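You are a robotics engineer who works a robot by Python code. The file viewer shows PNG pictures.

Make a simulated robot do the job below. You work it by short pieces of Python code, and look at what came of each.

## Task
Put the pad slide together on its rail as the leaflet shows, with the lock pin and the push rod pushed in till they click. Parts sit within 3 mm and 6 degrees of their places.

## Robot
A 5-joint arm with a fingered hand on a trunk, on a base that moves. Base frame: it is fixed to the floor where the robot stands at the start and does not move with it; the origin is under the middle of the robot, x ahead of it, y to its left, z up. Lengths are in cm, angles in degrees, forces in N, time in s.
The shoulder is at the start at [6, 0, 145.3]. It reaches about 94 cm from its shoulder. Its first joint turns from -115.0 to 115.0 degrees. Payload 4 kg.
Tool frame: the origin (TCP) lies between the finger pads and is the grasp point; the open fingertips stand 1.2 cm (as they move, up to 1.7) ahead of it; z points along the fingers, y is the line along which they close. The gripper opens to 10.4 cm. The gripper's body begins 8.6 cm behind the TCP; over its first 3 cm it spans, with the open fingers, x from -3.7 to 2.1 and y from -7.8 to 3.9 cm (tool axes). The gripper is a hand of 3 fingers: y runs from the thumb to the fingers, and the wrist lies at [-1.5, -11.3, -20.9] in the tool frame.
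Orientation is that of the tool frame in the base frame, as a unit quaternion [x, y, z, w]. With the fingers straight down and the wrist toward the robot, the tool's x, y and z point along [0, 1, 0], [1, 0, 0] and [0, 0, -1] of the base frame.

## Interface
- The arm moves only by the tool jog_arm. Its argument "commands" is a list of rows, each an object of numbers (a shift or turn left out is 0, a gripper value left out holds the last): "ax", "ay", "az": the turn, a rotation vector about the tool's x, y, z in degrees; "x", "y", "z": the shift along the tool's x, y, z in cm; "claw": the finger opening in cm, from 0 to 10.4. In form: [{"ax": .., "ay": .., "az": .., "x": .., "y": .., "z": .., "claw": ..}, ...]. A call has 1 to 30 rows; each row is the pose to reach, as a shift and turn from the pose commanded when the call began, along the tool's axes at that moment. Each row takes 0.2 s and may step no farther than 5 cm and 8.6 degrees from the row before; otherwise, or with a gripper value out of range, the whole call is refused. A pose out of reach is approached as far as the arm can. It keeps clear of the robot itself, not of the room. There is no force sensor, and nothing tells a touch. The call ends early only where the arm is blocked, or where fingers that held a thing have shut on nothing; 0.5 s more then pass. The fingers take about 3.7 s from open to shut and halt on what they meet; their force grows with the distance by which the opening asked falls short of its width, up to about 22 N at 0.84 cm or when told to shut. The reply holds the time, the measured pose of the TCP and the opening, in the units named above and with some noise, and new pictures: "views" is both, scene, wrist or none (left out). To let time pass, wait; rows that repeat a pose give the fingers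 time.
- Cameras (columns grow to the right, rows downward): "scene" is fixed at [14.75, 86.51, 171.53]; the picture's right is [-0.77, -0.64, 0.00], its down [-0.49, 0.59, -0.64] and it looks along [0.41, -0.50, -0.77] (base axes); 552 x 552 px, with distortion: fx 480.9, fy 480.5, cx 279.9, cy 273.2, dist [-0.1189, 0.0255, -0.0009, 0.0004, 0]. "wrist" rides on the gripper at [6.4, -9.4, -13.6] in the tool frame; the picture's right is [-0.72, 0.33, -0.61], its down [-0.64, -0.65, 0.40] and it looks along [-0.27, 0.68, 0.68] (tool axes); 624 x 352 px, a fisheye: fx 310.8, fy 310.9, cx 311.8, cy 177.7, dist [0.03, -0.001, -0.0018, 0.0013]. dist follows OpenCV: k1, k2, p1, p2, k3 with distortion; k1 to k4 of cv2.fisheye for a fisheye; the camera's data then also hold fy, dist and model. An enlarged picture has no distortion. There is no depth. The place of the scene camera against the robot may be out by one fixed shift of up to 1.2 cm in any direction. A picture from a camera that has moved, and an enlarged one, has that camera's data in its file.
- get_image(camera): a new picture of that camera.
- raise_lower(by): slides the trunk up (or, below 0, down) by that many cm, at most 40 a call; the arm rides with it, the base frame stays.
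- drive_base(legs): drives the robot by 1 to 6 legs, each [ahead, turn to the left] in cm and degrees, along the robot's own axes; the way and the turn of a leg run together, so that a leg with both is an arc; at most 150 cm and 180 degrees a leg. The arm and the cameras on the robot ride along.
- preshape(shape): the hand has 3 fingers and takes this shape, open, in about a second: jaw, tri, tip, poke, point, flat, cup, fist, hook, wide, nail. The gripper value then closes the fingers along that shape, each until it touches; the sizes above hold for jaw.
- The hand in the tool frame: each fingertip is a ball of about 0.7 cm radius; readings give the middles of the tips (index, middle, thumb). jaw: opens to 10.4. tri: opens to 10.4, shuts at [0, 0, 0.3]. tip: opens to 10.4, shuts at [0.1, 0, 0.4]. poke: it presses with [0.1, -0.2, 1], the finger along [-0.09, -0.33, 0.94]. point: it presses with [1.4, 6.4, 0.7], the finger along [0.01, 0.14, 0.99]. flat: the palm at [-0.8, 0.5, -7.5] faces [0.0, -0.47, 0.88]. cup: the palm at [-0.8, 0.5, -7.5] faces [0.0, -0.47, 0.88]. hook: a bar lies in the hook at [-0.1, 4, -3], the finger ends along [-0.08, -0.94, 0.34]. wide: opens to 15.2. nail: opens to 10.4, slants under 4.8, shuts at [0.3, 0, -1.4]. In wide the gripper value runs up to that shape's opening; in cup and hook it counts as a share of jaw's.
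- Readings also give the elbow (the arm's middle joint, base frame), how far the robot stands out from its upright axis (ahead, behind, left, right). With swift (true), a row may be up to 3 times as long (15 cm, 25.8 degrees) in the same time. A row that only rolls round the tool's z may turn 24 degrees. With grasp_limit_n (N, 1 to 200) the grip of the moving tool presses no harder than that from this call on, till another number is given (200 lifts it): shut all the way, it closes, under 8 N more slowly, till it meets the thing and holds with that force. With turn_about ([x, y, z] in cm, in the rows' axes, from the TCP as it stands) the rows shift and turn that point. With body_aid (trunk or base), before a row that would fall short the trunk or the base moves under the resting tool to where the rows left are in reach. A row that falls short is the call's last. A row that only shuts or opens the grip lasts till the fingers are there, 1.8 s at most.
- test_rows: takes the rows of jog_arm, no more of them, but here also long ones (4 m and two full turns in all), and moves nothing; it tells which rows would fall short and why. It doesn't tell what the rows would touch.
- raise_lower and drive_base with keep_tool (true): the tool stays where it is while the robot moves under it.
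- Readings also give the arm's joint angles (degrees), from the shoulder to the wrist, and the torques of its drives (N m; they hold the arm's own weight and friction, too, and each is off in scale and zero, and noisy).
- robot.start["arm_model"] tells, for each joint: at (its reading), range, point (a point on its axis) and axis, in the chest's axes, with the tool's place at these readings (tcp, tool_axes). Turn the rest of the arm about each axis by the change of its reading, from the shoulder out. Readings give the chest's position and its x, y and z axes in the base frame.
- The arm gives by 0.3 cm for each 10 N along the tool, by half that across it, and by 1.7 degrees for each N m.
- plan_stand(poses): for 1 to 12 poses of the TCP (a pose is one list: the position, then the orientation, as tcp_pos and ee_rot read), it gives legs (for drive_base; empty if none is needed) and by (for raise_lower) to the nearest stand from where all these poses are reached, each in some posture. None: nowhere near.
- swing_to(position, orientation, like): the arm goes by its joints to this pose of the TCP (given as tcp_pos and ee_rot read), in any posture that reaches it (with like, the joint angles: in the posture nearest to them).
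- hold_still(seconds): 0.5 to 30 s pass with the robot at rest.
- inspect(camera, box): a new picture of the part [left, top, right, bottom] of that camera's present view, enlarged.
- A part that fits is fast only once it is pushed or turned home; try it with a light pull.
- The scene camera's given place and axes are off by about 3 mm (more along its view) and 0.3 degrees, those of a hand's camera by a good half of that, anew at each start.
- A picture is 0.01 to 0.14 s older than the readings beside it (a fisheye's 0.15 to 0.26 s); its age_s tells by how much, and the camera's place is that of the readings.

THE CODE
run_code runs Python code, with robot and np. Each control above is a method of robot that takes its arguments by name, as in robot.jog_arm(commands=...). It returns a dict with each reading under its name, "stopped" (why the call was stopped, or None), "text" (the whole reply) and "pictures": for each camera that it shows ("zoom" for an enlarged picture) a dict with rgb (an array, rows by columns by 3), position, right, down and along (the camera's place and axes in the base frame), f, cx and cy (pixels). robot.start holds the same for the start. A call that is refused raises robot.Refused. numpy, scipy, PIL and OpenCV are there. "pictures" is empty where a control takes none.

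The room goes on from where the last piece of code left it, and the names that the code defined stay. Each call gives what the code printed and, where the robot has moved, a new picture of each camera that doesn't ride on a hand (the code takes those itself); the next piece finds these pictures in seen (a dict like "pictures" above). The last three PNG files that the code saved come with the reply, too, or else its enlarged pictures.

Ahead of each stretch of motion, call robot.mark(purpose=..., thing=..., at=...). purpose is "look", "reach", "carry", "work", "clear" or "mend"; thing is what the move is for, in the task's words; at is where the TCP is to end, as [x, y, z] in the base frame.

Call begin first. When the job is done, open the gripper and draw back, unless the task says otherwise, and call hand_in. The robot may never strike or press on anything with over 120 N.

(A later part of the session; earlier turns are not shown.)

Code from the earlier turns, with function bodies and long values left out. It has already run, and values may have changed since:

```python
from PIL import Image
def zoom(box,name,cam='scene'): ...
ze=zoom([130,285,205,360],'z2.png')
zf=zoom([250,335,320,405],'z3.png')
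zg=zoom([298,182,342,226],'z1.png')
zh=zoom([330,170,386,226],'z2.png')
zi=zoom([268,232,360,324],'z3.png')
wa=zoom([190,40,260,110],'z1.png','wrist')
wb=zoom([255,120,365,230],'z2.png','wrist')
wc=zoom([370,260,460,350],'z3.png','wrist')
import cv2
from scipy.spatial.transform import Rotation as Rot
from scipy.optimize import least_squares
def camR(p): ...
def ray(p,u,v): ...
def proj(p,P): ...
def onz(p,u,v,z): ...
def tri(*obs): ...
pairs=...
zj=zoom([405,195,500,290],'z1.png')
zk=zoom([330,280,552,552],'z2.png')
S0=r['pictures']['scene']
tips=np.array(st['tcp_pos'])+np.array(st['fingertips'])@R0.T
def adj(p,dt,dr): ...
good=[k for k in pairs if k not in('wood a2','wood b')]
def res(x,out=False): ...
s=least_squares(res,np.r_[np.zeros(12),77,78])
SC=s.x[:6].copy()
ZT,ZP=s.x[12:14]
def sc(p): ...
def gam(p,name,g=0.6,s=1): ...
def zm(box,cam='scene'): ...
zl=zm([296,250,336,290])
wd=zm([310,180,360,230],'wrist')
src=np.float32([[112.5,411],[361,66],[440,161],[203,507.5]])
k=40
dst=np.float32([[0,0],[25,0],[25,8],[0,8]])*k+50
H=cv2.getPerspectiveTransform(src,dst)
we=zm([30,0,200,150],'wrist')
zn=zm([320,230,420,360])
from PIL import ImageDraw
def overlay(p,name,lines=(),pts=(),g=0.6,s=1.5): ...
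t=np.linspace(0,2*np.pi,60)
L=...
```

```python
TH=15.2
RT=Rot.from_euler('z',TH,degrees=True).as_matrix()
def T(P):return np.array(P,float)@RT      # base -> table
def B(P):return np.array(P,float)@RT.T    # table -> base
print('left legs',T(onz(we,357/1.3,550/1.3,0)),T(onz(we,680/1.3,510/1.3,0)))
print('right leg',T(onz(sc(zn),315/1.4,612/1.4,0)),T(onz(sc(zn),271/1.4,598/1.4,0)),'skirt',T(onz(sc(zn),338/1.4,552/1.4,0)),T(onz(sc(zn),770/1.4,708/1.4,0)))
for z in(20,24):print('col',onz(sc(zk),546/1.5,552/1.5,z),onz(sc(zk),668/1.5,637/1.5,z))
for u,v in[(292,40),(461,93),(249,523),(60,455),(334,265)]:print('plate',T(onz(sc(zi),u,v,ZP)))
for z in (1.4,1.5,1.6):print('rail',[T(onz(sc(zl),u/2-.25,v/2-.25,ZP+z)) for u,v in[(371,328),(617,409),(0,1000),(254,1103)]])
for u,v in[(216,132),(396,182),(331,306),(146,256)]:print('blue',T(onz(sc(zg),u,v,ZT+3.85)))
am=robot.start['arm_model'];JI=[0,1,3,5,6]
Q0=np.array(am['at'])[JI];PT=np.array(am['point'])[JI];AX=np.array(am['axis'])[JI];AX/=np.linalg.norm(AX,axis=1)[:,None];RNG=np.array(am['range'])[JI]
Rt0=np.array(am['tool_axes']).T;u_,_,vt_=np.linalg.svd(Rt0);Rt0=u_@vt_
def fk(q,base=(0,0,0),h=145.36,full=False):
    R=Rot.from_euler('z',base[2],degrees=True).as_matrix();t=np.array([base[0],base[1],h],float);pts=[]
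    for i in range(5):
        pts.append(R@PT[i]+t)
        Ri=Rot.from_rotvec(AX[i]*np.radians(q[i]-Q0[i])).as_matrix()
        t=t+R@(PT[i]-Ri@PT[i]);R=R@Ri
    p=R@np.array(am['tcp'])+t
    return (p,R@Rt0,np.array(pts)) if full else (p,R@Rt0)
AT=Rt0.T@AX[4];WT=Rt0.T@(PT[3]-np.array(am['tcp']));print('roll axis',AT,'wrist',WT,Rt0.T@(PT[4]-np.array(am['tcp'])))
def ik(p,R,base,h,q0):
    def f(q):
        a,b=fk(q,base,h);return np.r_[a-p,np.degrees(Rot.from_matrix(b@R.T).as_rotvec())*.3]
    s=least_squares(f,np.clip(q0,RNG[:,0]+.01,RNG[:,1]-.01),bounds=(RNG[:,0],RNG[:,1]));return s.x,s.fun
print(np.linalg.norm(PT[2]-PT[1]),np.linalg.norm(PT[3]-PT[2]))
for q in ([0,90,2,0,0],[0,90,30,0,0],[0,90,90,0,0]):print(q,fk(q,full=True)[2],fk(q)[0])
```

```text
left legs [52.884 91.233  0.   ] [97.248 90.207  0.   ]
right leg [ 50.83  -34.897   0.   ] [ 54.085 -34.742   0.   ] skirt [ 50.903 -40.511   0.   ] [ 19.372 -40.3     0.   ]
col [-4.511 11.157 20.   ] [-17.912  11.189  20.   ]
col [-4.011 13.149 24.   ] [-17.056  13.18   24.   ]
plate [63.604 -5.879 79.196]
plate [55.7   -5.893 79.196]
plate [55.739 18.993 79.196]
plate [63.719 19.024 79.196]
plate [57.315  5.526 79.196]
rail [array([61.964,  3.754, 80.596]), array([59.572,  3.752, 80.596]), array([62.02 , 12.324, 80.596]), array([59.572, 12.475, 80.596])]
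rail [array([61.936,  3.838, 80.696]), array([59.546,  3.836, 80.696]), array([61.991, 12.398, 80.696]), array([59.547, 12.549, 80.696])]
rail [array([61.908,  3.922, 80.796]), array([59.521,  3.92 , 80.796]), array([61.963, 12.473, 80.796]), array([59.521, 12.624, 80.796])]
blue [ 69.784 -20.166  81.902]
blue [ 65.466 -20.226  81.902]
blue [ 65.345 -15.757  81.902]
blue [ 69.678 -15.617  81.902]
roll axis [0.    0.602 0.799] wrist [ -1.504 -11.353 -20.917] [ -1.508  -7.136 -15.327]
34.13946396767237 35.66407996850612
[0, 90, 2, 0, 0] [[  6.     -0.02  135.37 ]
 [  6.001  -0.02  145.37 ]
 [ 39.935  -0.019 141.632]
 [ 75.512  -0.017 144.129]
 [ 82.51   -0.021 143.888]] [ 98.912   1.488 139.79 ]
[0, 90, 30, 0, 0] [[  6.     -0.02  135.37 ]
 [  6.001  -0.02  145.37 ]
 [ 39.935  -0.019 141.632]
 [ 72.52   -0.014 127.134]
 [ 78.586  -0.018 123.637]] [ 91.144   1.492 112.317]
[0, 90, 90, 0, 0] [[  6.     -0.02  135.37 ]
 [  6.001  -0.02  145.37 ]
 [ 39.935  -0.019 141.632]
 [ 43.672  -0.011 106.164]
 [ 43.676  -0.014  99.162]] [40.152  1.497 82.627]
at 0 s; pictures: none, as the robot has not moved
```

```python
def toolR(yaw,th):
    # table frame: y horizontal at yaw, z down tilted by th about y
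    y=np.array([np.cos(np.radians(yaw)),np.sin(np.radians(yaw)),0]);z=np.array([0,0,-1.]);x=np.cross(y,z)
    return RT@np.array([x,y,z]).T@Rot.from_euler('y',th,degrees=True).as_matrix()
def shoulder(base):return np.array([base[0]+6*np.cos(np.radians(base[2])),base[1]+6*np.sin(np.radians(base[2])),0])
def offplane(p,R,base):
    w=p+R@WT-shoulder(base);n=np.array([-w[1],w[0],0]);n/=np.linalg.norm(n);return np.degrees(np.arcsin(n@(R@AT)))
from scipy.optimize import brentq
def solveth(pT,yaw,base):
    return brentq(lambda th:offplane(B(pT),toolR(yaw,th),base),-60,60)
def bT(u,v,h):
    p=B([u,v,0]);return (p[0],p[1],h+TH)
for S in[(45,31,0),(46,30,0),(47,30,0),(46,28,15)]:
    b=bT(*S);pT=[67.6,-17.95,80.7];th=solveth(pT,91.3,b);q,e=ik(B(pT),toolR(91.3,th),b,125,[70,90,40,90,150]);q2,e2=ik(B(pT),toolR(91.3,th),b,125,[70,90,40,90,-150])
    print(S,th,q,np.abs(e).max(),q2,np.abs(e2).max())
for S in[(28,-7,-70),(26,-7,-70),(24,-7.5,-70),(22,-8,-75)]:
    b=bT(*S)
    for v in(0.2,3,10.5):
        pT=[60.7,v,81.9];th=solveth(pT,-.15,b);q,e=ik(B(pT),toolR(-.15,th),b,125,[-90,60,120,-50,0]);print(S,v,th,q,np.abs(e).max())
for ay in(1,2,3,5,8):
    print(ay,robot.test_rows(commands=[{'ay':ay}])['text'])
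print(robot.get_image(camera='wrist').keys())
W0=robot.start['pictures']['wrist']
print('leaf1 top left',T(tri((sc(S0),178.3,177.7),(W0,458,66))[0]))
```

```text
(45, 31, 0) 16.50417529006888 [ 72.572  90.477  39.037  89.623 172.   ] 6.566878156171715 [  68.032   97.865   25.383   96.777 -153.783] 0.001265741808980205
(46, 30, 0) 15.902437589356962 [ 73.301  86.832  46.879  85.235 172.   ] 6.368469269083369 [  68.706   91.716   38.097   90.004 -154.662] 0.0012885033756921305
(47, 30, 0) 14.89707938252504 [ 74.304  85.844  48.957  83.882 172.   ] 6.095693442910647 [  69.85    90.056   41.431   87.995 -156.149] 0.0012733594277520633
(46, 28, 15) 16.287883135469976 [ 87.985  86.115  48.505  84.418 172.   ] 6.452585059836854 [  83.277   90.903   39.937   89.109 -154.103] 0.0012356232073064413
(28, -7, -70) 0.2 14.275662215040006 [-87.964  66.207 139.943 -65.422  22.911] 0.0011434120522698025
(28, -7, -70) 3 17.90657451036789 [-92.039  66.74  138.669 -65.934  28.223] 0.001349694293829696
(28, -7, -70) 10.5 28.12460105778463 [-101.868   68.832  133.959  -68.      41.602] 0.002146927981739601
(26, -7, -70) 0.2 13.489834978167767 [-87.045  64.733 137.585 -61.352  21.725] 0.0010509397593461672
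(26, -7, -70) 3 16.905874762345615 [-90.945  65.251 136.356 -61.762  26.787] 0.0012582289312067637
(26, -7, -70) 10.5 26.46221386843733 [-100.438   67.24   131.829  -63.414   39.586] 0.0019658638629771116
(24, -7.5, -70) 0.2 13.359871794953651 [-86.892  63.663 134.864 -57.522  21.528] 0.001007953828371435
(24, -7.5, -70) 3 16.59571038696881 [-90.602  64.188 133.629 -57.862  26.338] 0.0012034074131470093
(24, -7.5, -70) 10.5 25.61640698683581 [-99.685  66.17  129.128 -59.217  38.537] 0.0018518322907714404
(22, -8, -75) 0.2 13.250339532742446 [-91.762  62.74  131.236 -52.94   21.362] 0.001308413487249615
(22, -8, -75) 3 16.286736967080166 [-95.256  63.281 129.985 -53.202  25.888] 0.0014684285904400342
(22, -8, -75) 10.5 24.720889361407995 [-103.869   65.279  125.477  -54.234   37.408] 0.0020516705658326674
1 every row is in reach
fingertips at the last pose, as now bent (base frame): [[32.1, 20.8, 101.7], [33.1, 19.4, 101.5], [22.8, 13.6, 101.7]]
2 every row is in reach
fingertips at the last pose, as now bent (base frame): [[32.1, 20.8, 101.7], [33.1, 19.4, 101.5], [22.8, 13.6, 101.7]]
3 every row is in reach
fingertips at the last pose, as now bent (base frame): [[32.1, 20.8, 101.7], [33.1, 19.4, 101.5], [22.8, 13.6, 101.7]]
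5 would fall short: row 1 (row 1: joint 3 at its end (1 is at the shoulder); short by 0.1 cm and 5.0 degrees; no clear posture reaches the last pose from here; with body_aid the robot looks for a place from which the rows are in reach)
fingertips at the last pose, as now bent (base frame): [[32.1, 20.8, 101.7], [33.1, 19.4, 101.4], [22.8, 13.6, 101.7]]
8 would fall short: row 1 (row 1: joint 3 at its end (1 is at the shoulder); short by 0.1 cm and 8.0 degrees; no clear posture reaches the last pose from here; with body_aid the robot looks for a place from which the rows are in reach)
fingertips at the last pose, as now bent (base frame): [[32.1, 20.8, 101.7], [33.1, 19.5, 101.4], [22.8, 13.7, 101.7]]
dict_keys(['stopped', 'text', 'taken', 'pictures'])
leaf1 top left [ 90.829  12.28  103.928]
at 0 s; pictures: scene
```

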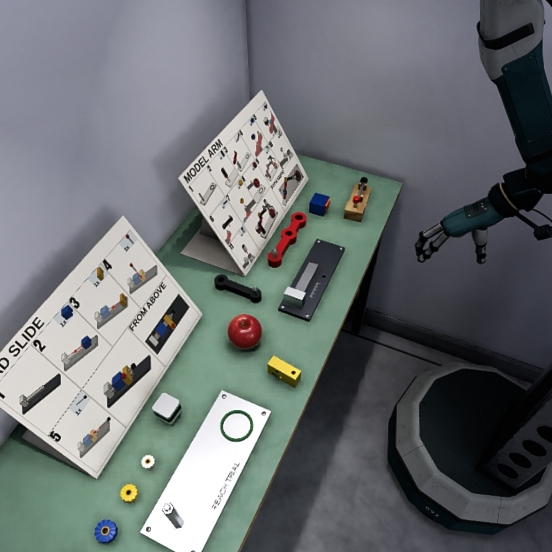

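```python
def rollout(b,legs,n=1):
    x,y,h=b;h=np.radians(h);out=[]
    for L,a in legs:
        a=np.radians(a)/n;L=L/n
        for i in range(n):
            c=L*np.sinc(a/2/np.pi);x+=c*np.cos(h+a/2);y+=c*np.sin(h+a/2);h+=a;out.append((x,y,np.degrees(h)))
    return np.array(out)
def margins(b,legs):
    m=np.ones(4)*99;t=np.linspace(0,2*np.pi,90)
    for x,y,h in rollout(b,legs,20):
        R=Rot.from_euler('z',h,degrees=True).as_matrix()
        E=T(np.c_[28.8*np.cos(t),32.6*np.sin(t),0*t]@R.T+[x,y,0]);C=T(np.array([[-4,12,0],[-4,-12,0],[-18,12,0],[-18,-12,0]])@R.T+[x,y,0])
        m=np.minimum(m,[E[:,1].min()+40.4,48.7-C[:,0].max(),np.linalg.norm(E[:,:2]-[50.8,-34.8],axis=1).min(),np.linalg.norm(E[:,:2]-[51,90],axis=1).min()])
    return dict(zip(['wall','column','legR','legL'],m.round(1)))
def twoarc(b,g,x0):
    def f(x):
        e=rollout(b,[x[:2],x[2:]])[-1]-g;return np.r_[e*10,(abs(x[0]/x[1])-abs(x[2]/x[3]))]
    x=least_squares(f,x0).x;return [list(map(float,x[:2].round(1))),list(map(float,x[2:].round(1)))]
LAST=robot.start
def show(r):
    global LAST,BASE,H,Q
    LAST=r;ca=np.array(r['chest axes']);cp=r['chest position'];BASE=(cp[0],cp[1],np.degrees(np.arctan2(ca[0][1],ca[0][0])));H=cp[2];Q=np.array(r['joint angles'])[JI]
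    p,R=fk(Q,BASE,H);Rm=Rot.from_quat(r['ee_rot']).as_matrix()
    print('t',r['time'],'stop',r['stopped'],'| tcpT',T(r['tcp_pos']),'fkT',T(p),'open',r['opening'],'| baseT',T([BASE[0],BASE[1],H]),round(BASE[2]-TH,2),r['robot x, y, heading'])
    print('  q',Q,'tau',np.array(r['joint torques'])[JI],'tips',r['fingertips'],'yT',T(Rm[:,1]),'zT',T(Rm[:,2]))
legs=twoarc((0.07,0.1,0),np.array(bT(46,29.5,0)),[30,80,30,-70]);print(legs,margins((0,0,0),legs))
robot.mark(purpose='reach',thing='blue pad carriage',at=[float(a) for a in B([67.6,-17.95,80.7])])
r=robot.drive_base(legs=legs);show(r);print(r['text'])
```

```text
[[32.6, 88.7], [27.0, -73.5]] {'wall': np.float64(7.1), 'column': np.float64(6.8), 'legR': np.float64(17.7), 'legL': np.float64(28.2)}
t 7.4 stop None | tcpT [ 73.346  46.724 101.87 ] fkT [ 73.333  46.735 101.887] open 10.36 | baseT [ 45.783  29.488 145.21 ] 0.42 [36.63, 40.03, 15.4]
  q [-35.   68.4 145.7 -71.2   0.5] tau [  0.58 -13.32   3.33  -0.78   0.04] tips [[0.66, 5.79, 0.25], [-1.08, 5.92, 0.4], [-0.05, -5.95, 0.17]] yT [0.82  0.572 0.001] zT [-0.002  0.004 -1.   ]
time: 7.4
tcp_pos: [58.53, 64.32, 101.87]
ee_rot: [0.341, 0.94, 0.001, -0.002]
opening: 10.36
shape: jaw
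fingertips: [[0.66, 5.79, 0.25], [-1.08, 5.92, 0.4], [-0.05, -5.95, 0.17]]
joint angles: [-35.0, 68.4, 0.0, 145.7, 0.0, -71.2, 0.5]
joint torques: [0.58, -13.32, -0.86, 3.33, 0.05, -0.78, 0.04]
elbow: [62.97, 67.33, 154.06]
trunk travel left (down, up): [-96.6, 2.4]
robot x, y, heading: [36.63, 40.03, 15.4]
stands out: [41.3, 28.6, 32.6, 32.6]
chest position: [36.45, 40.46, 145.21]
chest axes: [[0.963, 0.2693, 0.0004], [-0.2693, 0.963, -0.0003], [-0.0004, 0.0001, 1.0]]
cut short: leg 1
at 7 s; pictures: scene
```

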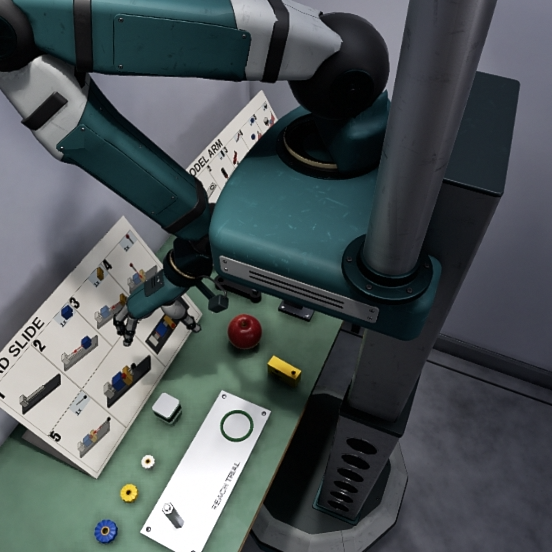

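```python
W1=robot.get_image(camera='wrist')['pictures']['wrist'];gam(W1,'z1.png',0.8,2)
def qw(wT,pitch,roll,base=None,h=None):
    base=BASE if base is None else base;h=H if h is None else h
    w=B(wT);d=w-shoulder(base);q1=-(np.degrees(np.arctan2(d[1],d[0]))-base[2]);q1=(q1+180)%360-180
    s=least_squares(lambda x:fk([q1,x[0],x[1],0,0],base,h,True)[2][3]-w,[70,100]).x
    return np.array([q1,s[0],s[1],pitch+90.0-s[0]-s[1],roll])
def resample(poses,dl=3.5,da=7.0,nmin=2,ease=True):
    c=[0]
    for (p,R),(p2,R2) in zip(poses[:-1],poses[1:]):
        c.append(c[-1]+max(np.linalg.norm(p2-p)/dl,np.degrees(Rot.from_matrix(R.T@R2).magnitude())/da,1e-9))
    c=np.array(c)
    for n in range(nmin,200):
        w=np.ones(n)
        if ease and n>=5:w[0]=w[-1]=.35;w[1]=w[-2]=.75
        if c[-1]/w.sum()<=1:break
    t=np.interp(np.cumsum(w)/w.sum()*c[-1],c,np.arange(len(c)));out=[]
    for s in t:
        i=min(int(s),len(c)-2);f=s-i;(p,R),(p2,R2)=poses[i],poses[i+1]
        out.append((p+f*(p2-p),R@Rot.from_rotvec(f*Rot.from_matrix(R.T@R2).as_rotvec()).as_matrix()))
    return out
def rows(poses,start,claw=None):
    p0,R0=start;out=[]
    for i,(p,R) in enumerate(poses):
        d=R0.T@(p-p0);a=np.degrees(Rot.from_matrix(R0.T@R).as_rotvec())
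        row=dict(zip(['x','y','z','ax','ay','az'],[round(float(v),3) for v in np.r_[d,a]]))
        c=claw[i] if isinstance(claw,(list,np.ndarray)) else claw
        if c is not None:row['claw']=float(c)
        out.append(row)
    return out
HP=np.array([[.6,7.4,0],[-1.1,7.4,0],[0,-6.8,1],[0,6,1.1],[2.4,7.4,-5],[-2.8,7.4,-5],[8.4,-10.4,-13.6],[-3.7,-7.8,-10],[-3.7,3.9,-10]])
PG=np.array([67.7,-17.95,80.7]);YG=91.3
th=solveth(PG,YG,BASE);print('theta',th)
qe,e=ik(B(PG+[0,0,27.5]),toolR(YG,th),BASE,H,[70,90,40,90,-150]);print(qe,e)
w0=T(fk(Q,BASE,H,True)[2][3]);w1=T(fk(qe,BASE,H,True)[2][3]);p0=Q[1:4].sum()-90;p1=qe[1:4].sum()-90;print(w0,w1,p0,p1)
qs=[qw(w0+(w1-w0)*s+np.array([5.,0,2])*np.sin(np.pi*s**.7),p0+(p1-p0)*s,Q[4]+(qe[4]-Q[4])*s) for s in np.linspace(0,1,41)]
path=[fk(q,BASE,H) for q in qs]
for q,(p,R) in list(zip(qs,path))[::4]:
    hp=T(p+HP@R.T);print(q,T(p),'maxu',hp[:,0].max().round(1),'minz',hp[:,2].min().round(1))
ps=resample(path,4,7.5);rw=rows(ps,path[0],6.8);print(len(rw),robot.test_rows(commands=rw)['text'])
# self-collision probe for the placing postures
for qt in([-88,66.2,139.9,-65.4,23],[-102,68.8,134,-68,41.6],[-88,45,140,-42,23]):
    pp=[fk(Q+(np.array(qt)-Q)*s,BASE,H) for s in np.linspace(0,1,16)]
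    print(robot.test_rows(commands=rows(pp[1:],pp[0]))['text'])
S1i=seen['scene']
for u,v in[(213,245),(441,265),(394,270),(243,150)]:print(T(onz(sc(S1i),u,v,133))-[45.8,29.5,0])
```

```text
theta 16.41122126749352
[  68.559   78.459   52.627   88.907 -153.918] [-0.    -0.    -0.    -0.001  0.001  0.001]
[ 64.931  38.872 122.774] [ 75.318 -29.125 127.842] 52.89999999999998 129.9929717954779
[-34.965  68.4   145.7   -71.2     0.5  ] [ 73.343  46.722 101.887] maxu 81.0 minz 100.8
[ -8.017  63.675 146.794 -59.86  -14.942] [ 76.985  33.812 102.086] maxu 85.3 minz 100.1
[ 12.756  59.221 144.979 -45.881 -30.384] [ 76.204  23.685 102.214] maxu 85.1 minz 99.4
[ 28.033  55.489 140.58  -30.042 -45.825] [ 74.234  16.109 102.552] maxu 83.5 minz 98.9
[ 39.131  53.403 134.1   -13.766 -61.267] [ 72.246  10.086 103.068] maxu 81.6 minz 98.8
[ 47.397  53.142 125.911   2.393 -76.709] [ 70.578   4.86  103.705] maxu 80.4 minz 99.2
[ 53.743  54.569 116.176  18.411 -92.151] [ 69.289   0.021 104.416] maxu 79.2 minz 99.9
[  58.735   57.541  104.826   34.498 -107.593] [ 68.372  -4.623 105.184] maxu 78.0 minz 101.1
[  62.727   62.074   91.488   51.013 -123.035] [ 67.812  -9.149 106.027] maxu 76.7 minz 102.9
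[  65.95    68.534   75.162   68.587 -138.476] [ 67.592 -13.585 107.003] maxu 75.3 minz 104.9
[  68.561   78.459   52.627   88.907 -153.918] [ 67.698 -17.951 108.2  ] maxu 74.2 minz 107.1
22 every row is in reach
fingertips at the last pose, as now bent (base frame): [[67.7, 5.8, 108.2], [69.2, 6.4, 107.7], [71.6, -5.2, 108.2]]
would fall short: row 2, 3, 4, 5, 6, 7, 8, 9, 10, 11, 12, 13, 14, 15 (row 2: the arm would meet the robot's body; short by 1.6 cm and 2.0 degrees; no clear posture reaches the last pose from here; with body_aid the robot looks for a place from which the rows are in reach)
fingertips at the last pose, as now bent (base frame): [[31.4, 79.5, 102.0], [33.1, 79.5, 101.5], [31.1, 67.8, 102.0]]
would fall short: row 2, 3, 4, 5, 6, 7, 8, 9, 10, 11, 12, 13, 14, 15 (row 2: the arm would meet the robot's body; short by 2.3 cm and 3.0 degrees; another posture of the arm reaches the last pose; with body_aid the robot looks for a place from which the rows are in reach)
fingertips at the last pose, as now bent (base frame): [[21.1, 80.2, 102.2], [22.6, 80.2, 101.3], [20.8, 68.5, 102.1]]
would fall short: row 2, 3, 4, 5, 6, 7, 8, 9, 10, 11, 12, 13, 14, 15 (row 2: the arm would meet the robot's body; short by 0.8 cm and 1.0 degrees; another posture of the arm reaches the last pose; with body_aid the robot looks for a place from which the rows are in reach)
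fingertips at the last pose, as now bent (base frame): [[30.0, 85.5, 110.2], [31.6, 85.4, 109.7], [29.7, 73.8, 110.6]]
[ 11.803  20.234 133.   ]
[-11.526  12.93  133.   ]
[ -7.101  15.672 133.   ]
[ 16.692   3.457 133.   ]
at 7 s; pictures: scene, z1.png
```

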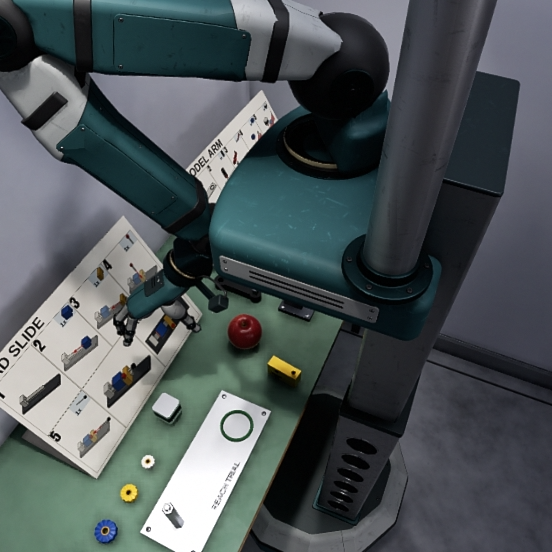

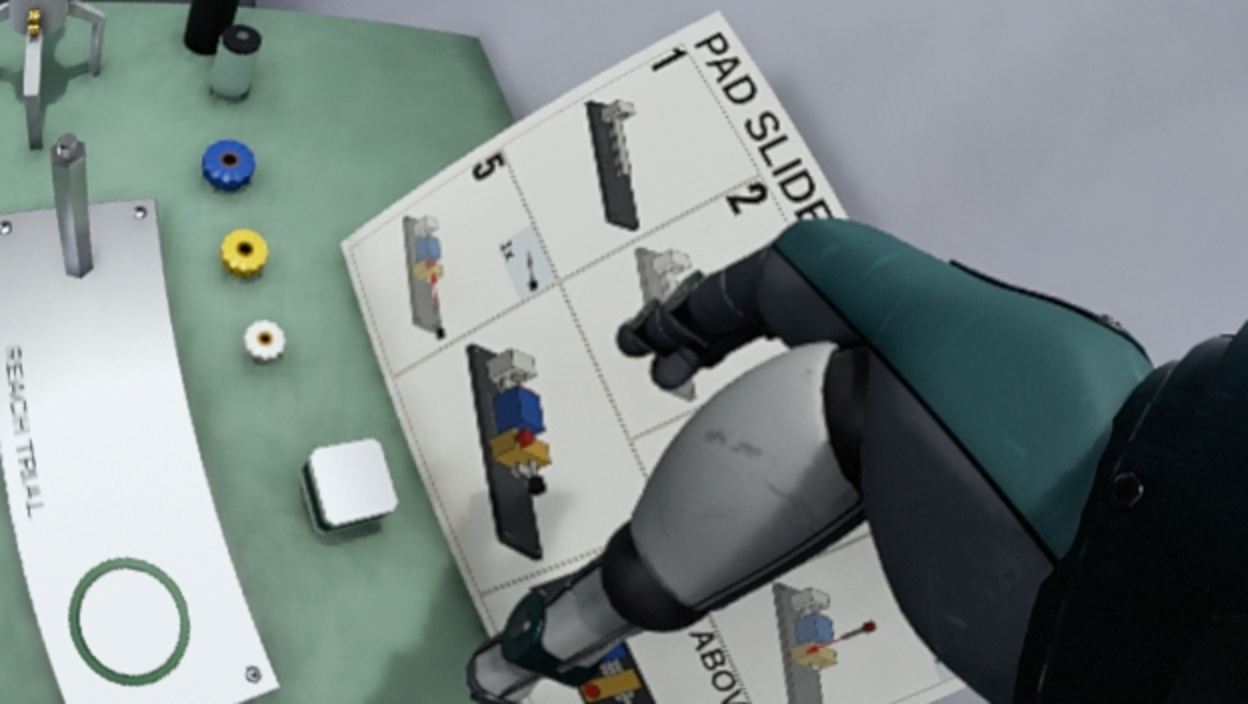

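```python
def probe(qt):
    qt=np.array(qt,float);via1=np.r_[Q[0],55,120,-30,Q[4]];via2=np.r_[qt[0],55,120,-30,qt[4]]
    qq=[Q]+[a+(b-a)*s for a,b in((Q,via1),(via1,via2),(via2,qt)) for s in np.linspace(0,1,9)[1:]]
    pp=[fk(q,BASE,H) for q in qq]
    return robot.test_rows(commands=rows(pp[1:],pp[0]))['text'].split('\n')[0][:130]
for S in[(28,-7,-70),(24,-7.5,-70),(24,-7.5,-60),(27,-6.5,-45),(28,-6,-30),(20,-8,-72)]:
  for h in(115,125,140):
    b=bT(*S)
    for v in(0.2,10.5):
        pT=[60.7,v,81.9];t_=solveth(pT,-.15,b);q,e=ik(B(pT),toolR(-.15,t_),b,h,[-90,60,120,-50,0]);print(S,h,v,round(t_,1),q.round(0),round(np.abs(e).max(),2),probe(q))
```

```text
(28, -7, -70) 115 0.2 14.3 [-88.  43. 147. -44.  23.] 1.29 would fall short: row 24 (row 24: the arm would meet the robot's body; short by 1.3 cm and 0.0 degrees; the last pose is in reach 
(28, -7, -70) 115 10.5 28.1 [-102.   48.  146.  -59.   42.] 0.0 would fall short: row 23, 24 (row 23: the arm would meet the robot's body; short by 0.6 cm and 0.0 degrees; the last pose is in re
(28, -7, -70) 125 0.2 14.3 [-88.  66. 140. -65.  23.] 0.0 would fall short: row 23, 24 (row 23: the arm would meet the robot's body; short by 0.7 cm and 0.0 degrees; no clear posture reach
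(28, -7, -70) 125 10.5 28.1 [-102.   69.  134.  -68.   42.] 0.0 every row is in reach
(28, -7, -70) 140 0.2 14.3 [-88.  92. 116. -67.  23.] 0.0 every row is in reach
(28, -7, -70) 140 10.5 28.1 [-102.   95.  109.  -69.   42.] 0.0 every row is in reach
(24, -7.5, -70) 115 0.2 13.4 [-87.  42. 146. -47.  22.] 0.0 would fall short: row 24 (row 24: the arm would meet the robot's body; short by 0.3 cm and 0.0 degrees; the last pose is in reach 
(24, -7.5, -70) 115 10.5 25.6 [-100.   46.  140.  -50.   39.] 0.0 every row is in reach
(24, -7.5, -70) 125 0.2 13.4 [-87.  64. 135. -58.  22.] 0.0 every row is in reach
(24, -7.5, -70) 125 10.5 25.6 [-100.   66.  129.  -59.   39.] 0.0 every row is in reach
(24, -7.5, -70) 140 0.2 13.4 [-87.  90. 112. -61.  22.] 0.0 every row is in reach
(24, -7.5, -70) 140 10.5 25.6 [-100.   92.  105.  -61.   39.] 0.0 every row is in reach
(24, -7.5, -60) 115 0.2 13.2 [-77.  42. 147. -48.  21.] 0.08 would fall short: row 24 (row 24: the arm would meet the robot's body; short by 1.9 cm and 0.0 degrees; the last pose is in reach 
(24, -7.5, -60) 115 10.5 25.7 [-90.  46. 142. -52.  39.] 0.0 every row is in reach
(24, -7.5, -60) 125 0.2 13.2 [-77.  64. 136. -59.  21.] 0.0 would fall short: row 24 (row 24: the arm would meet the robot's body; short by 0.5 cm and 0.0 degrees; the last pose is in reach 
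(24, -7.5, -60) 125 10.5 25.7 [-90.  67. 131. -61.  39.] 0.0 every row is in reach
(24, -7.5, -60) 140 0.2 13.2 [-77.  90. 113. -62.  21.] 0.0 every row is in reach
(24, -7.5, -60) 140 10.5 25.7 [-90.  92. 107. -63.  39.] 0.0 every row is in reach
(27, -6.5, -45) 115 0.2 12.3 [-61.  42. 147. -40.  19.] 1.9 would fall short: row 23, 24 (row 23: the arm would meet the robot's body; short by 1.7 cm and 0.0 degrees; the last pose is in re
(27, -6.5, -45) 115 10.5 26.4 [-76.  48. 147. -58.  39.] 0.6 would fall short: row 23, 24 (row 23: the arm would meet the robot's body; short by 1.3 cm and 1.0 degrees; the last pose is in re
(27, -6.5, -45) 125 0.2 12.3 [-61.  67. 142. -68.  20.] 0.0 would fall short: row 22, 23, 24 (row 22: the arm would meet the robot's body; short by 2.3 cm and 0.0 degrees; no clear posture r
(27, -6.5, -45) 125 10.5 26.4 [-75.  69. 137. -70.  40.] 0.0 would fall short: row 24 (row 24: the arm would meet the robot's body; short by 1.8 cm and 1.0 degrees; no clear posture reaches t
(27, -6.5, -45) 140 0.2 12.3 [-61.  93. 118. -69.  20.] 0.0 every row is in reach
(27, -6.5, -45) 140 10.5 26.4 [-75.  95. 112. -71.  40.] 0.0 every row is in reach
(28, -6, -30) 115 0.2 10.6 [-44.  41. 147. -35.  16.] 2.8 every row is in reach
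(28, -6, -30) 115 10.5 25.5 [-60.  48. 147. -55.  38.] 1.63 would fall short: row 22, 23, 24 (row 22: the arm would meet the robot's body; short by 0.9 cm and 0.0 degrees; the last pose is i
(28, -6, -30) 125 0.2 10.6 [-44.  69. 145. -72.  17.] 0.0 would fall short: row 24 (row 24: the arm would meet the robot's body; short by 1.0 cm and 0.0 degrees; no clear posture reaches t
(28, -6, -30) 125 10.5 25.5 [-60.  71. 140. -74.  38.] 0.0 would fall short: row 22, 23, 24 (row 22: the arm would meet the robot's body; short by 1.6 cm and 1.0 degrees; no clear posture r
(28, -6, -30) 140 0.2 10.6 [-44.  95. 120. -73.  17.] 0.0 every row is in reach
(28, -6, -30) 140 10.5 25.5 [-60.  96. 114. -74.  38.] 0.0 every row is in reach
(20, -8, -72) 115 0.2 12.6 [-88.  42. 139. -40.  20.] 0.0 every row is in reach
(20, -8, -72) 115 10.5 23.6 [-100.   46.  133.  -42.   36.] 0.0 every row is in reach
(20, -8, -72) 125 0.2 12.6 [-88.  62. 129. -50.  20.] 0.0 every row is in reach
(20, -8, -72) 125 10.5 23.6 [-100.   65.  123.  -51.   36.] 0.0 every row is in reach
(20, -8, -72) 140 0.2 12.6 [-88.  88. 106. -54.  20.] 0.0 every row is in reach
(20, -8, -72) 140 10.5 23.6 [-100.   90.  100.  -54.   36.] 0.0 every row is in reach
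at 7 s; pictures: scene
```

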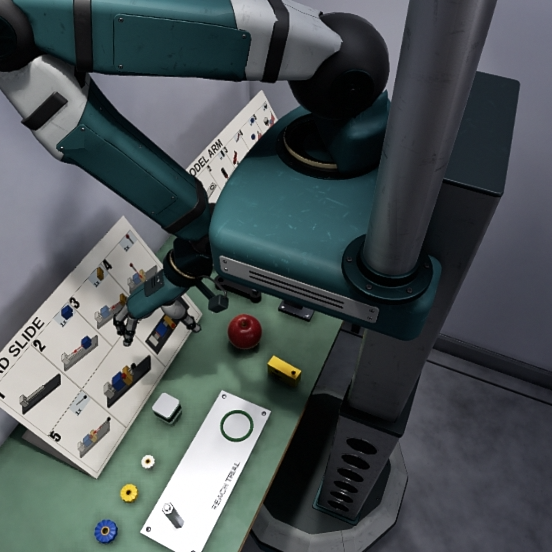

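```python
r=robot.jog_arm(commands=rw,views='wrist');show(r)
W2=robot.get_image(camera='wrist')['pictures']['wrist']
def box(c,yaw,dims,R=None):
    R=Rot.from_euler('z',yaw,degrees=True).as_matrix() if R is None else R
    a,b_,h=dims;V=np.array([[sx*a/2,sy*b_/2,z] for z in(0,h) for sx,sy in((1,1),(1,-1),(-1,-1),(-1,1))])@R.T+c
    V=B(V);return [np.linspace(V[i],V[j],8) for i,j in((0,1),(1,2),(2,3),(3,0),(4,5),(5,6),(6,7),(7,4),(0,4),(1,5),(2,6),(3,7))]
overlay(W2,'z1.png',box([67.57,-17.94,ZT],1.3,(4.4,4.6,3.85))+box([59.7,6.55,ZT],-.15,(8,25,1.15)),g=0.7,s=2)
```

```text
t 12.3 stop None | tcpT [ 67.557 -18.065 108.38 ] fkT [ 67.674 -18.148 108.301] open 6.65 | baseT [ 45.826  29.455 145.21 ] 0.42 [36.63, 40.03, 15.4]
  q [  68.7   78.5   52.3   89.1 -153.9] tau [  0.2  -22.99  -5.02   0.8    0.09] tips [[0.61, 4.09, 0.38], [-1.03, 4.03, 0.42], [0.01, -4.18, 0.3]] yT [-0.023  1.    -0.003] zT [-0.282 -0.009 -0.959]
at 12 s; pictures: scene, z1.png
```

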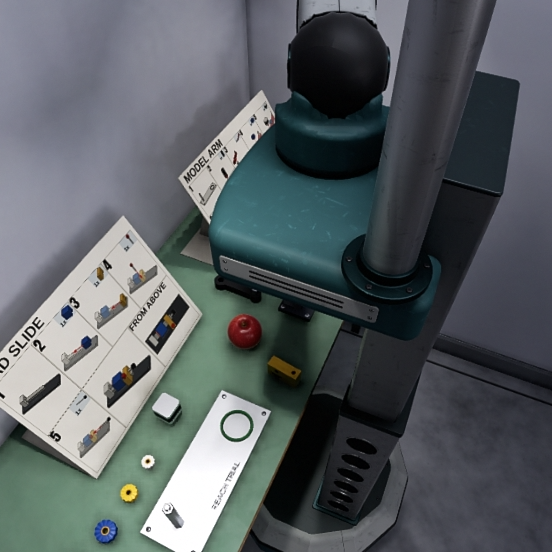

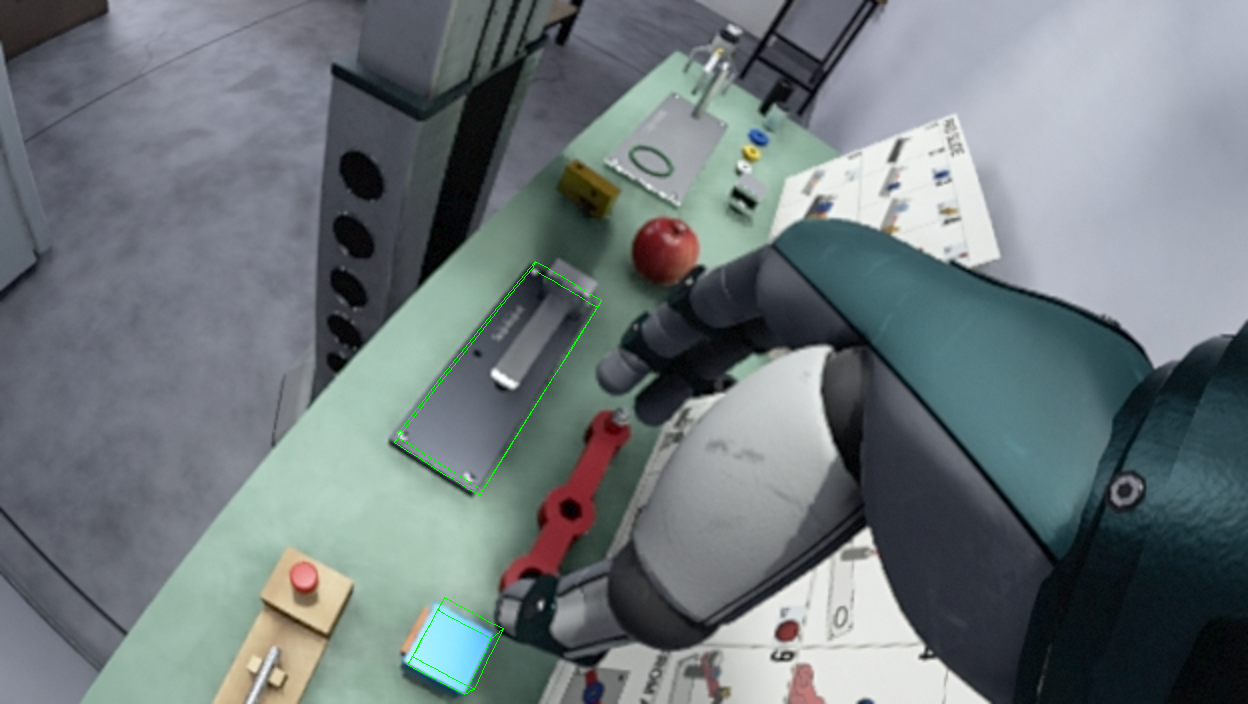

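```python
w2a=zm([188,125,313,250],'wrist');gam(w2a,'z1.png',0.7,2)
w2b=zm([190,282,260,352],'wrist');gam(w2b,'z2.png',0.9,1)
w2c=zm([98,268,182,352],'wrist');gam(w2c,'z3.png',0.9,1)
L2=LAST
print({k:v for k,v in w2a.items() if k!='rgb'})
def camtool(p,r):
    R=Rot.from_quat(r['ee_rot']).as_matrix();return R.T@(p['position']-np.array(r['tcp_pos'])),R.T@camR(p)
print(camtool(w2a,LAST),camtool(wa,robot.start))
```

```text
{'position': array([ 70.24,  -9.37, 123.16]), 'right': array([0.737, 0.556, 0.385]), 'down': array([ 0.664, -0.485, -0.569]), 'along': array([-0.13 ,  0.674, -0.727]), 'f': 1450.3, 'cx': 618.0, 'cy': 261.6, 'age_s': 0.226}
(array([  6.511,  -9.385, -13.46 ]), array([[-0.72 , -0.639, -0.269],
       [ 0.323, -0.652,  0.686],
       [-0.614,  0.407,  0.676]])) (array([  6.571,  -9.349, -13.58 ]), array([[-0.718, -0.64 , -0.273],
       [ 0.326, -0.655,  0.682],
       [-0.615,  0.401,  0.679]]))
at 12 s; pictures: z1.png, z2.png, z3.png
```

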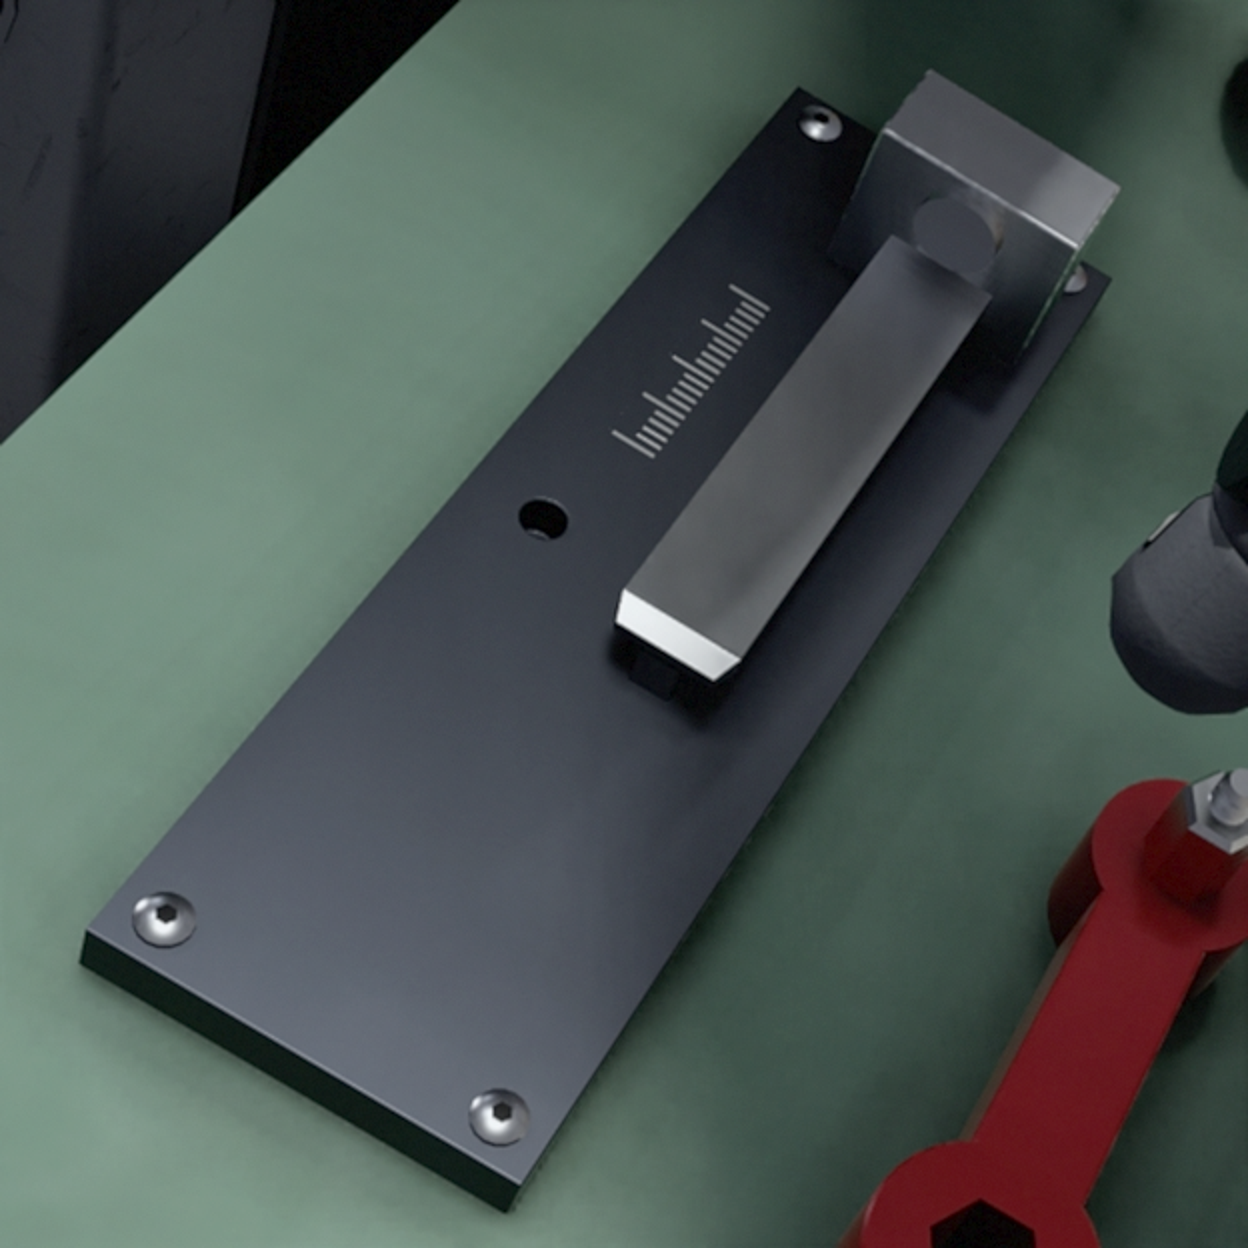

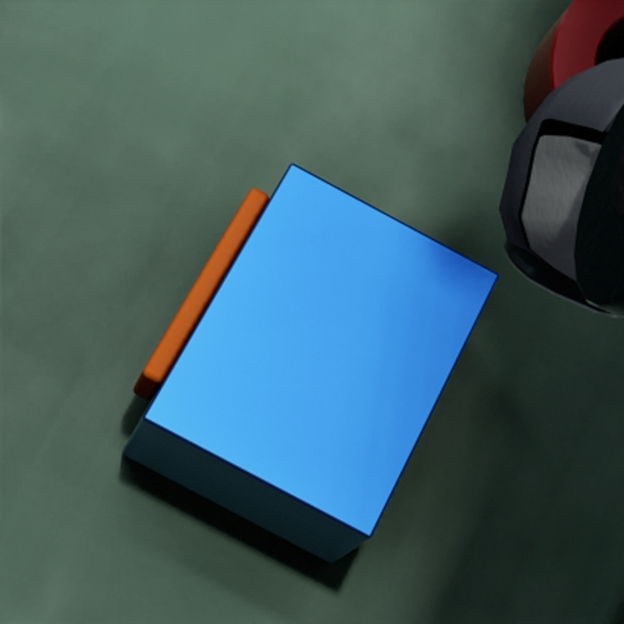

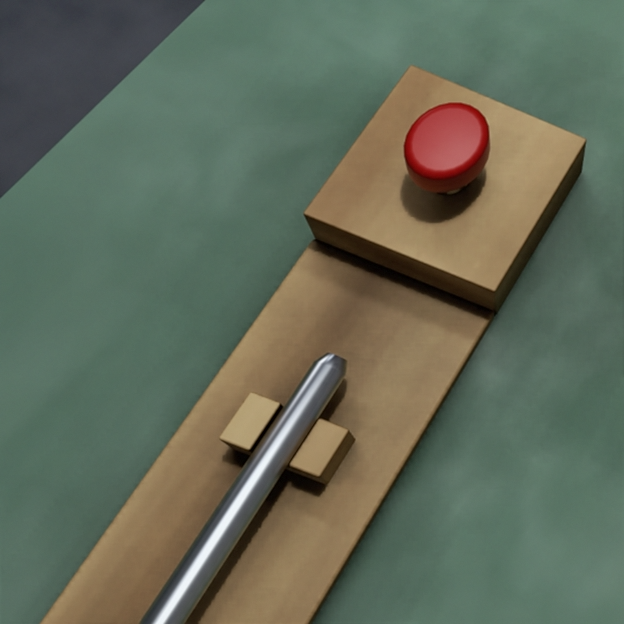

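```python
def Rz(a):return Rot.from_euler('z',a,degrees=True).as_matrix()
def RV(v):return Rot.from_rotvec(np.radians(v)).as_matrix()
PAR={'sc':(np.zeros(6),[.8,.8,.8,.3,.3,.3]),'wm':(np.zeros(6),[.18,.18,.25,.2,.2,.2]),
 'pl':([60.7,5.5,0,78.05],[3,3,3,3]),'pd':([1.2,3,5,13.5,11.5,3.4,1.5,1.2,1.6],[.2]*9),'an':([2.3,9.55,11.85,3.9],[.2]*4),'scl':([3.4,7.4,2.6],[.2]*3),
 'bl':([67.57,-17.94,1.3],[3,3,5]),'bd':([4.4,4.6,3.85],[.2]*3),'ye':([55.4,34.3,-8.7],[3,3,5]),'yd':([6.9,2.4,3.85,1.2],[.2]*4),'wo':([57.8,-19.8,5,5,4,3.2],[3,3,9,.3,.3,.3])}
def pt(n,P):
    u,v,yaw,zt=P['pl'];t,wf,wn,lf,lb,ho,rh,rw_,re=P['pd'];k=n.split('_')
    if k[0]=='p':
        aw,a0,a1,ah=P['an'];sx,s1,s2=P['scl']
        L={'fb':(wf,-lb,0),'nb':(-wn,-lb,0),'nf':(-wn,lf,0),'ff':(wf,lf,0),'fb0':(wf,-lb,-t),'nb0':(-wn,-lb,-t),'nf0':(-wn,lf,-t),'ff0':(wf,lf,-t),'hole':(-ho,0,0),'rn':(-rw_,-re,rh),'rf':(rw_,-re,rh),
           'a1':(-aw,a1,ah),'a2':(-aw,a0,ah),'a3':(aw,a0,ah),'a4':(aw,a1,ah),'s1':(-sx,s1,0),'s2':(-sx,s2,0)}[k[1]]
        return Rz(yaw)@L+[u,v,zt+t]
    s=[1 if c=='+' else -1 for c in k[1][:2]];top=k[1][-1]=='t'
    if k[0]=='b':a,b_,h=P['bd'];c=P['bl']
    if k[0]=='y':a,b_,h,_=P['yd'];c=P['ye']
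    if k[0]=='w':a,b_,h=P['wo'][3:];c=P['wo']
    L=(-a/2+P['yd'][3],0,h) if k[1]=='hole' else (s[0]*a/2,s[1]*b_/2,h*top)
    return Rz(c[2])@L+[c[0],c[1],zt]
OBS=[]
def add(view,p,s,**kw):pass
def addobs(view,p,s,d):
    if view!='S' and view not in PAR:PAR[view]=(np.zeros(6),[.04]*3+[.06]*3)
    OBS.append((view,p,list(d),(np.array(list(d.values()),float)+.5)/s-.5))
addobs('S',zf,1,{'y_-+t':(356,349),'y_--t':(402,283),'y_+-t':(187,161),'y_++t':(139.5,224),'y_-+b':(353,416),'y_hole':(341.5,294)})
addobs('S',zi,1,{'p_fb':(292,40),'p_nb':(461,93),'p_nf':(249,523),'p_ff':(60,455),'p_hole':(334,265),'p_s1':(268.5,394),'p_s2':(312,308),'p_nf0':(247,540),'p_ff0':(60,471)})
addobs('S',zl,2,{'p_rf':(371,328),'p_rn':(617,409),'p_hole':(770,725),'p_s2':(668,927)})
addobs('S',zg,1,{'b_+-t':(216,132),'b_--t':(396,182),'b_-+t':(331,306),'b_++t':(146,256),'b_++b':(137,384),'b_-+b':(319,435)})
addobs('S',zh,1,{'w_-+t':(315,428),'w_++t':(145,392),'w_--t':(344,340),'w_+-t':(175,304),'w_-+b':(301,513),'w_++b':(132,478)})
addobs('v0',wa,1,{'y_-+t':(185,205),'y_--t':(236,302),'y_+-t':(506,302),'y_++t':(457,213),'y_-+b':(118,330),'y_hole':(261.5,253.5),'y_--b':(167,422),'y_+-b':(430,410)})
addobs('v0',wb,1,{'p_hole':(382.5,506),'p_nf':(94,154),'p_ff':(251,77),'p_s1':(244,304),'p_s2':(335,435),'p_nf0':(75,172)})
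addobs('v0',wd,1.5,{'p_rn':(528,497),'p_rf':(602,432),'p_hole':(324,516)})
addobs('v0',wc,1,{'w_-+t':(194,359),'w_++t':(231,234),'w_--t':(267,452),'w_-+b':(109,365),'b_--t':(335,188),'b_+-t':(363,107)})
addobs('v2',w2a,2,{'p_nb':(87,930),'p_fb':(521,1185),'p_nf':(799,87),'p_ff':(1111,279),'p_nb0':(81,962),'p_fb0':(508,1213),'p_hole':(543,518),'p_rn':(624,590),'p_rf':(740,659),'p_s1':(731,286),'p_s2':(613,431)})
addobs('v2',w2b,1,{'b_-+t':(292,163),'b_++t':(498,275),'b_+-t':(371,537),'b_--t':(144.5,417),'b_--b':(123,455),'b_+-b':(331,562)})
addobs('v2',w2c,1,{'w_-+t':(412,67),'w_++t':(586,140),'w_+-t':(496,291),'w_--t':(305,214)})
def adjc(p,x):
    q=dict(p);R=camR(p);q['position']=np.array(p['position'])+R@x[:3];q['right'],q['down'],q['along']=(R@RV(x[3:])).T;return q
def camof(view,p,P):
    return adj(p,P['sc'][:3],P['sc'][3:]) if view=='S' else adjc(p,P['wm']+P[view])
def bundle(verbose=True):
    global FIT,SC,WM,ZT,ZP
    keys=list(PAR);x0=np.concatenate([PAR[k][0] for k in keys]).astype(float);sg=np.concatenate([PAR[k][1] for k in keys]);ix=np.cumsum([0]+[len(PAR[k][0]) for k in keys])
    un=lambda x:{k:x[ix[i]:ix[i+1]] for i,k in enumerate(keys)}
    def per(P):return [(proj(camof(v,p,P),B([pt(n,P) for n in ns]))-uv) for v,p,ns,uv in OBS]
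    s=least_squares(lambda x:np.r_[np.concatenate(per(un(x))).ravel()/.8,(x-x0)/sg],x0)
    FIT=un(s.x);sd=un(np.sqrt(np.diag(np.linalg.inv(s.jac.T@s.jac))));SC=FIT['sc'];WM=FIT['wm'];ZT=FIT['pl'][3];ZP=ZT+FIT['pd'][0]
    if verbose:
        for k in keys:print(k,FIT[k],'+-',sd[k])
        print('cost',s.cost,[round(float(np.abs(e).max()),1) for e in per(FIT)])
def wc_(p):return adjc(p,WM)
bundle()
```

```text
sc [-0.514 -0.115 -0.846 -0.196 -0.15  -0.489] +- [0.244 0.243 0.353 0.082 0.087 0.134]
wm [ 0.085  0.059 -0.118  0.082  0.273 -0.156] +- [0.143 0.149 0.197 0.085 0.089 0.107]
pl [60.767  5.207 -0.326 77.963] +- [0.077 0.082 0.143 0.218]
pd [ 1.172  2.972  4.996 13.507 11.512  3.415  1.589  1.189  1.624] +- [0.016 0.019 0.023 0.051 0.045 0.019 0.018 0.009 0.016]
an [ 2.3   9.55 11.85  3.9 ] +- [0.2 0.2 0.2 0.2]
scl [3.412 7.403 2.571] +- [0.019 0.034 0.019]
bl [ 67.605 -18.461   1.131] +- [0.101 0.145 0.164]
bd [4.353 4.559 3.853] +- [0.018 0.02  0.021]
ye [55.577 34.    -8.901] +- [0.095 0.096 0.159]
yd [6.859 2.334 3.874 1.176] +- [0.028 0.014 0.021 0.017]
wo [ 57.725 -20.073   5.882   4.946   3.948   3.31 ] +- [0.111 0.15  0.187 0.022 0.02  0.022]
v0 [ 0.002 -0.002 -0.006  0.044  0.002  0.017] +- [0.039 0.038 0.038 0.052 0.052 0.049]
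v2 [ 0.002  0.004  0.003 -0.037  0.023 -0.031] +- [0.039 0.038 0.038 0.052 0.052 0.051]
cost 57.60303945089424 [1.0, 1.0, 0.7, 1.3, 1.0, 1.1, 1.1, 2.2, 2.3, 1.4, 1.9, 1.0]
at 12 s; pictures: none, as the robot has not moved
```

```python
PG=np.array([67.75,-18.46,80.65]);YG=91.13
th=solveth(PG,YG,BASE);print(th,ik(B(PG),toolR(YG,th),BASE,H-21,Q))
robot.mark(purpose='reach',thing='blue pad carriage',at=[float(a) for a in B(PG)])
r=robot.raise_lower(by=-21);show(r)
def wpic():return robot.get_image(camera='wrist')['pictures']['wrist']
W3=wpic()
def models():
    P=FIT;return box([*P['bl'][:2],ZT],P['bl'][2],P['bd'])+platem()
def platem():
    u,v,yaw,zt=FIT['pl'];o=np.array([u,v,0]);R=Rz(yaw)
    return box(o+R@[-1.01,1,ZT],yaw,(7.97,25,ZP-ZT))+box(o+R@[0,3.96,ZP+.9],yaw,(2.38,11.17,.69))
overlay(wc_(W3),'z1.png',models(),g=0.7,s=2);print(camtool(W3,LAST))
```

```text
16.387792648933257 (array([  68.754,   90.896,   38.542,   90.547, -153.953]), array([-0.   , -0.   , -0.   , -0.001,  0.001,  0.001]))
t 15.4 stop None | tcpT [ 67.539 -18.018  87.54 ] fkT [ 67.818 -18.064  87.454] open 6.65 | baseT [ 45.893  29.51  124.36 ] 0.42 [36.63, 40.03, 15.4]
  q [  68.6   78.5   52.3   89.1 -153.8] tau [  0.12 -22.14  -5.72   0.78   0.09] tips [[0.61, 4.09, 0.38], [-1.03, 4.03, 0.42], [0.01, -4.18, 0.3]] yT [-0.021  1.    -0.001] zT [-0.284 -0.007 -0.959]
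(array([  6.5  ,  -9.371, -13.51 ]), array([[-0.719, -0.641, -0.27 ],
       [ 0.327, -0.654,  0.683],
       [-0.614,  0.403,  0.679]]))
at 15 s; pictures: scene, z1.png
```

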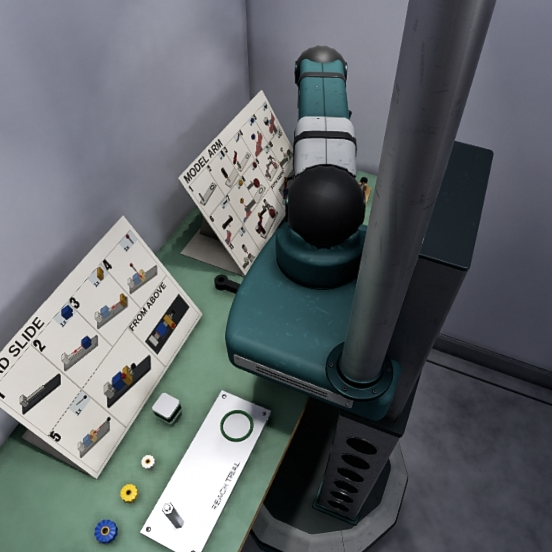

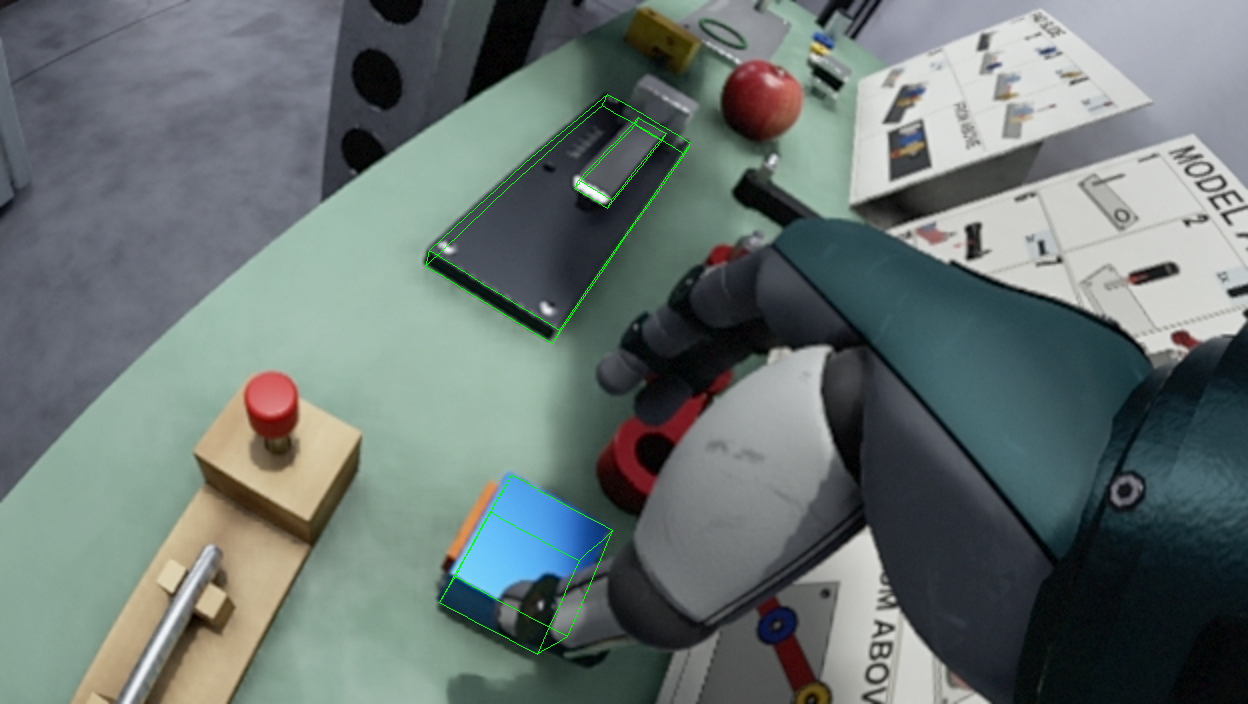

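```python
L3=LAST
w3a=zm([208,30,358,180],'wrist');gam(w3a,'z1.png',0.55,2)
w3b=zm([212,228,317,333],'wrist');gam(w3b,'z2.png',0.8,1)
w3c=zm([20,180,192,352],'wrist');gam(w3c,'z3.png',0.9,1.5)
```

```text
at 15 s; pictures: z1.png, z2.png, z3.png
```

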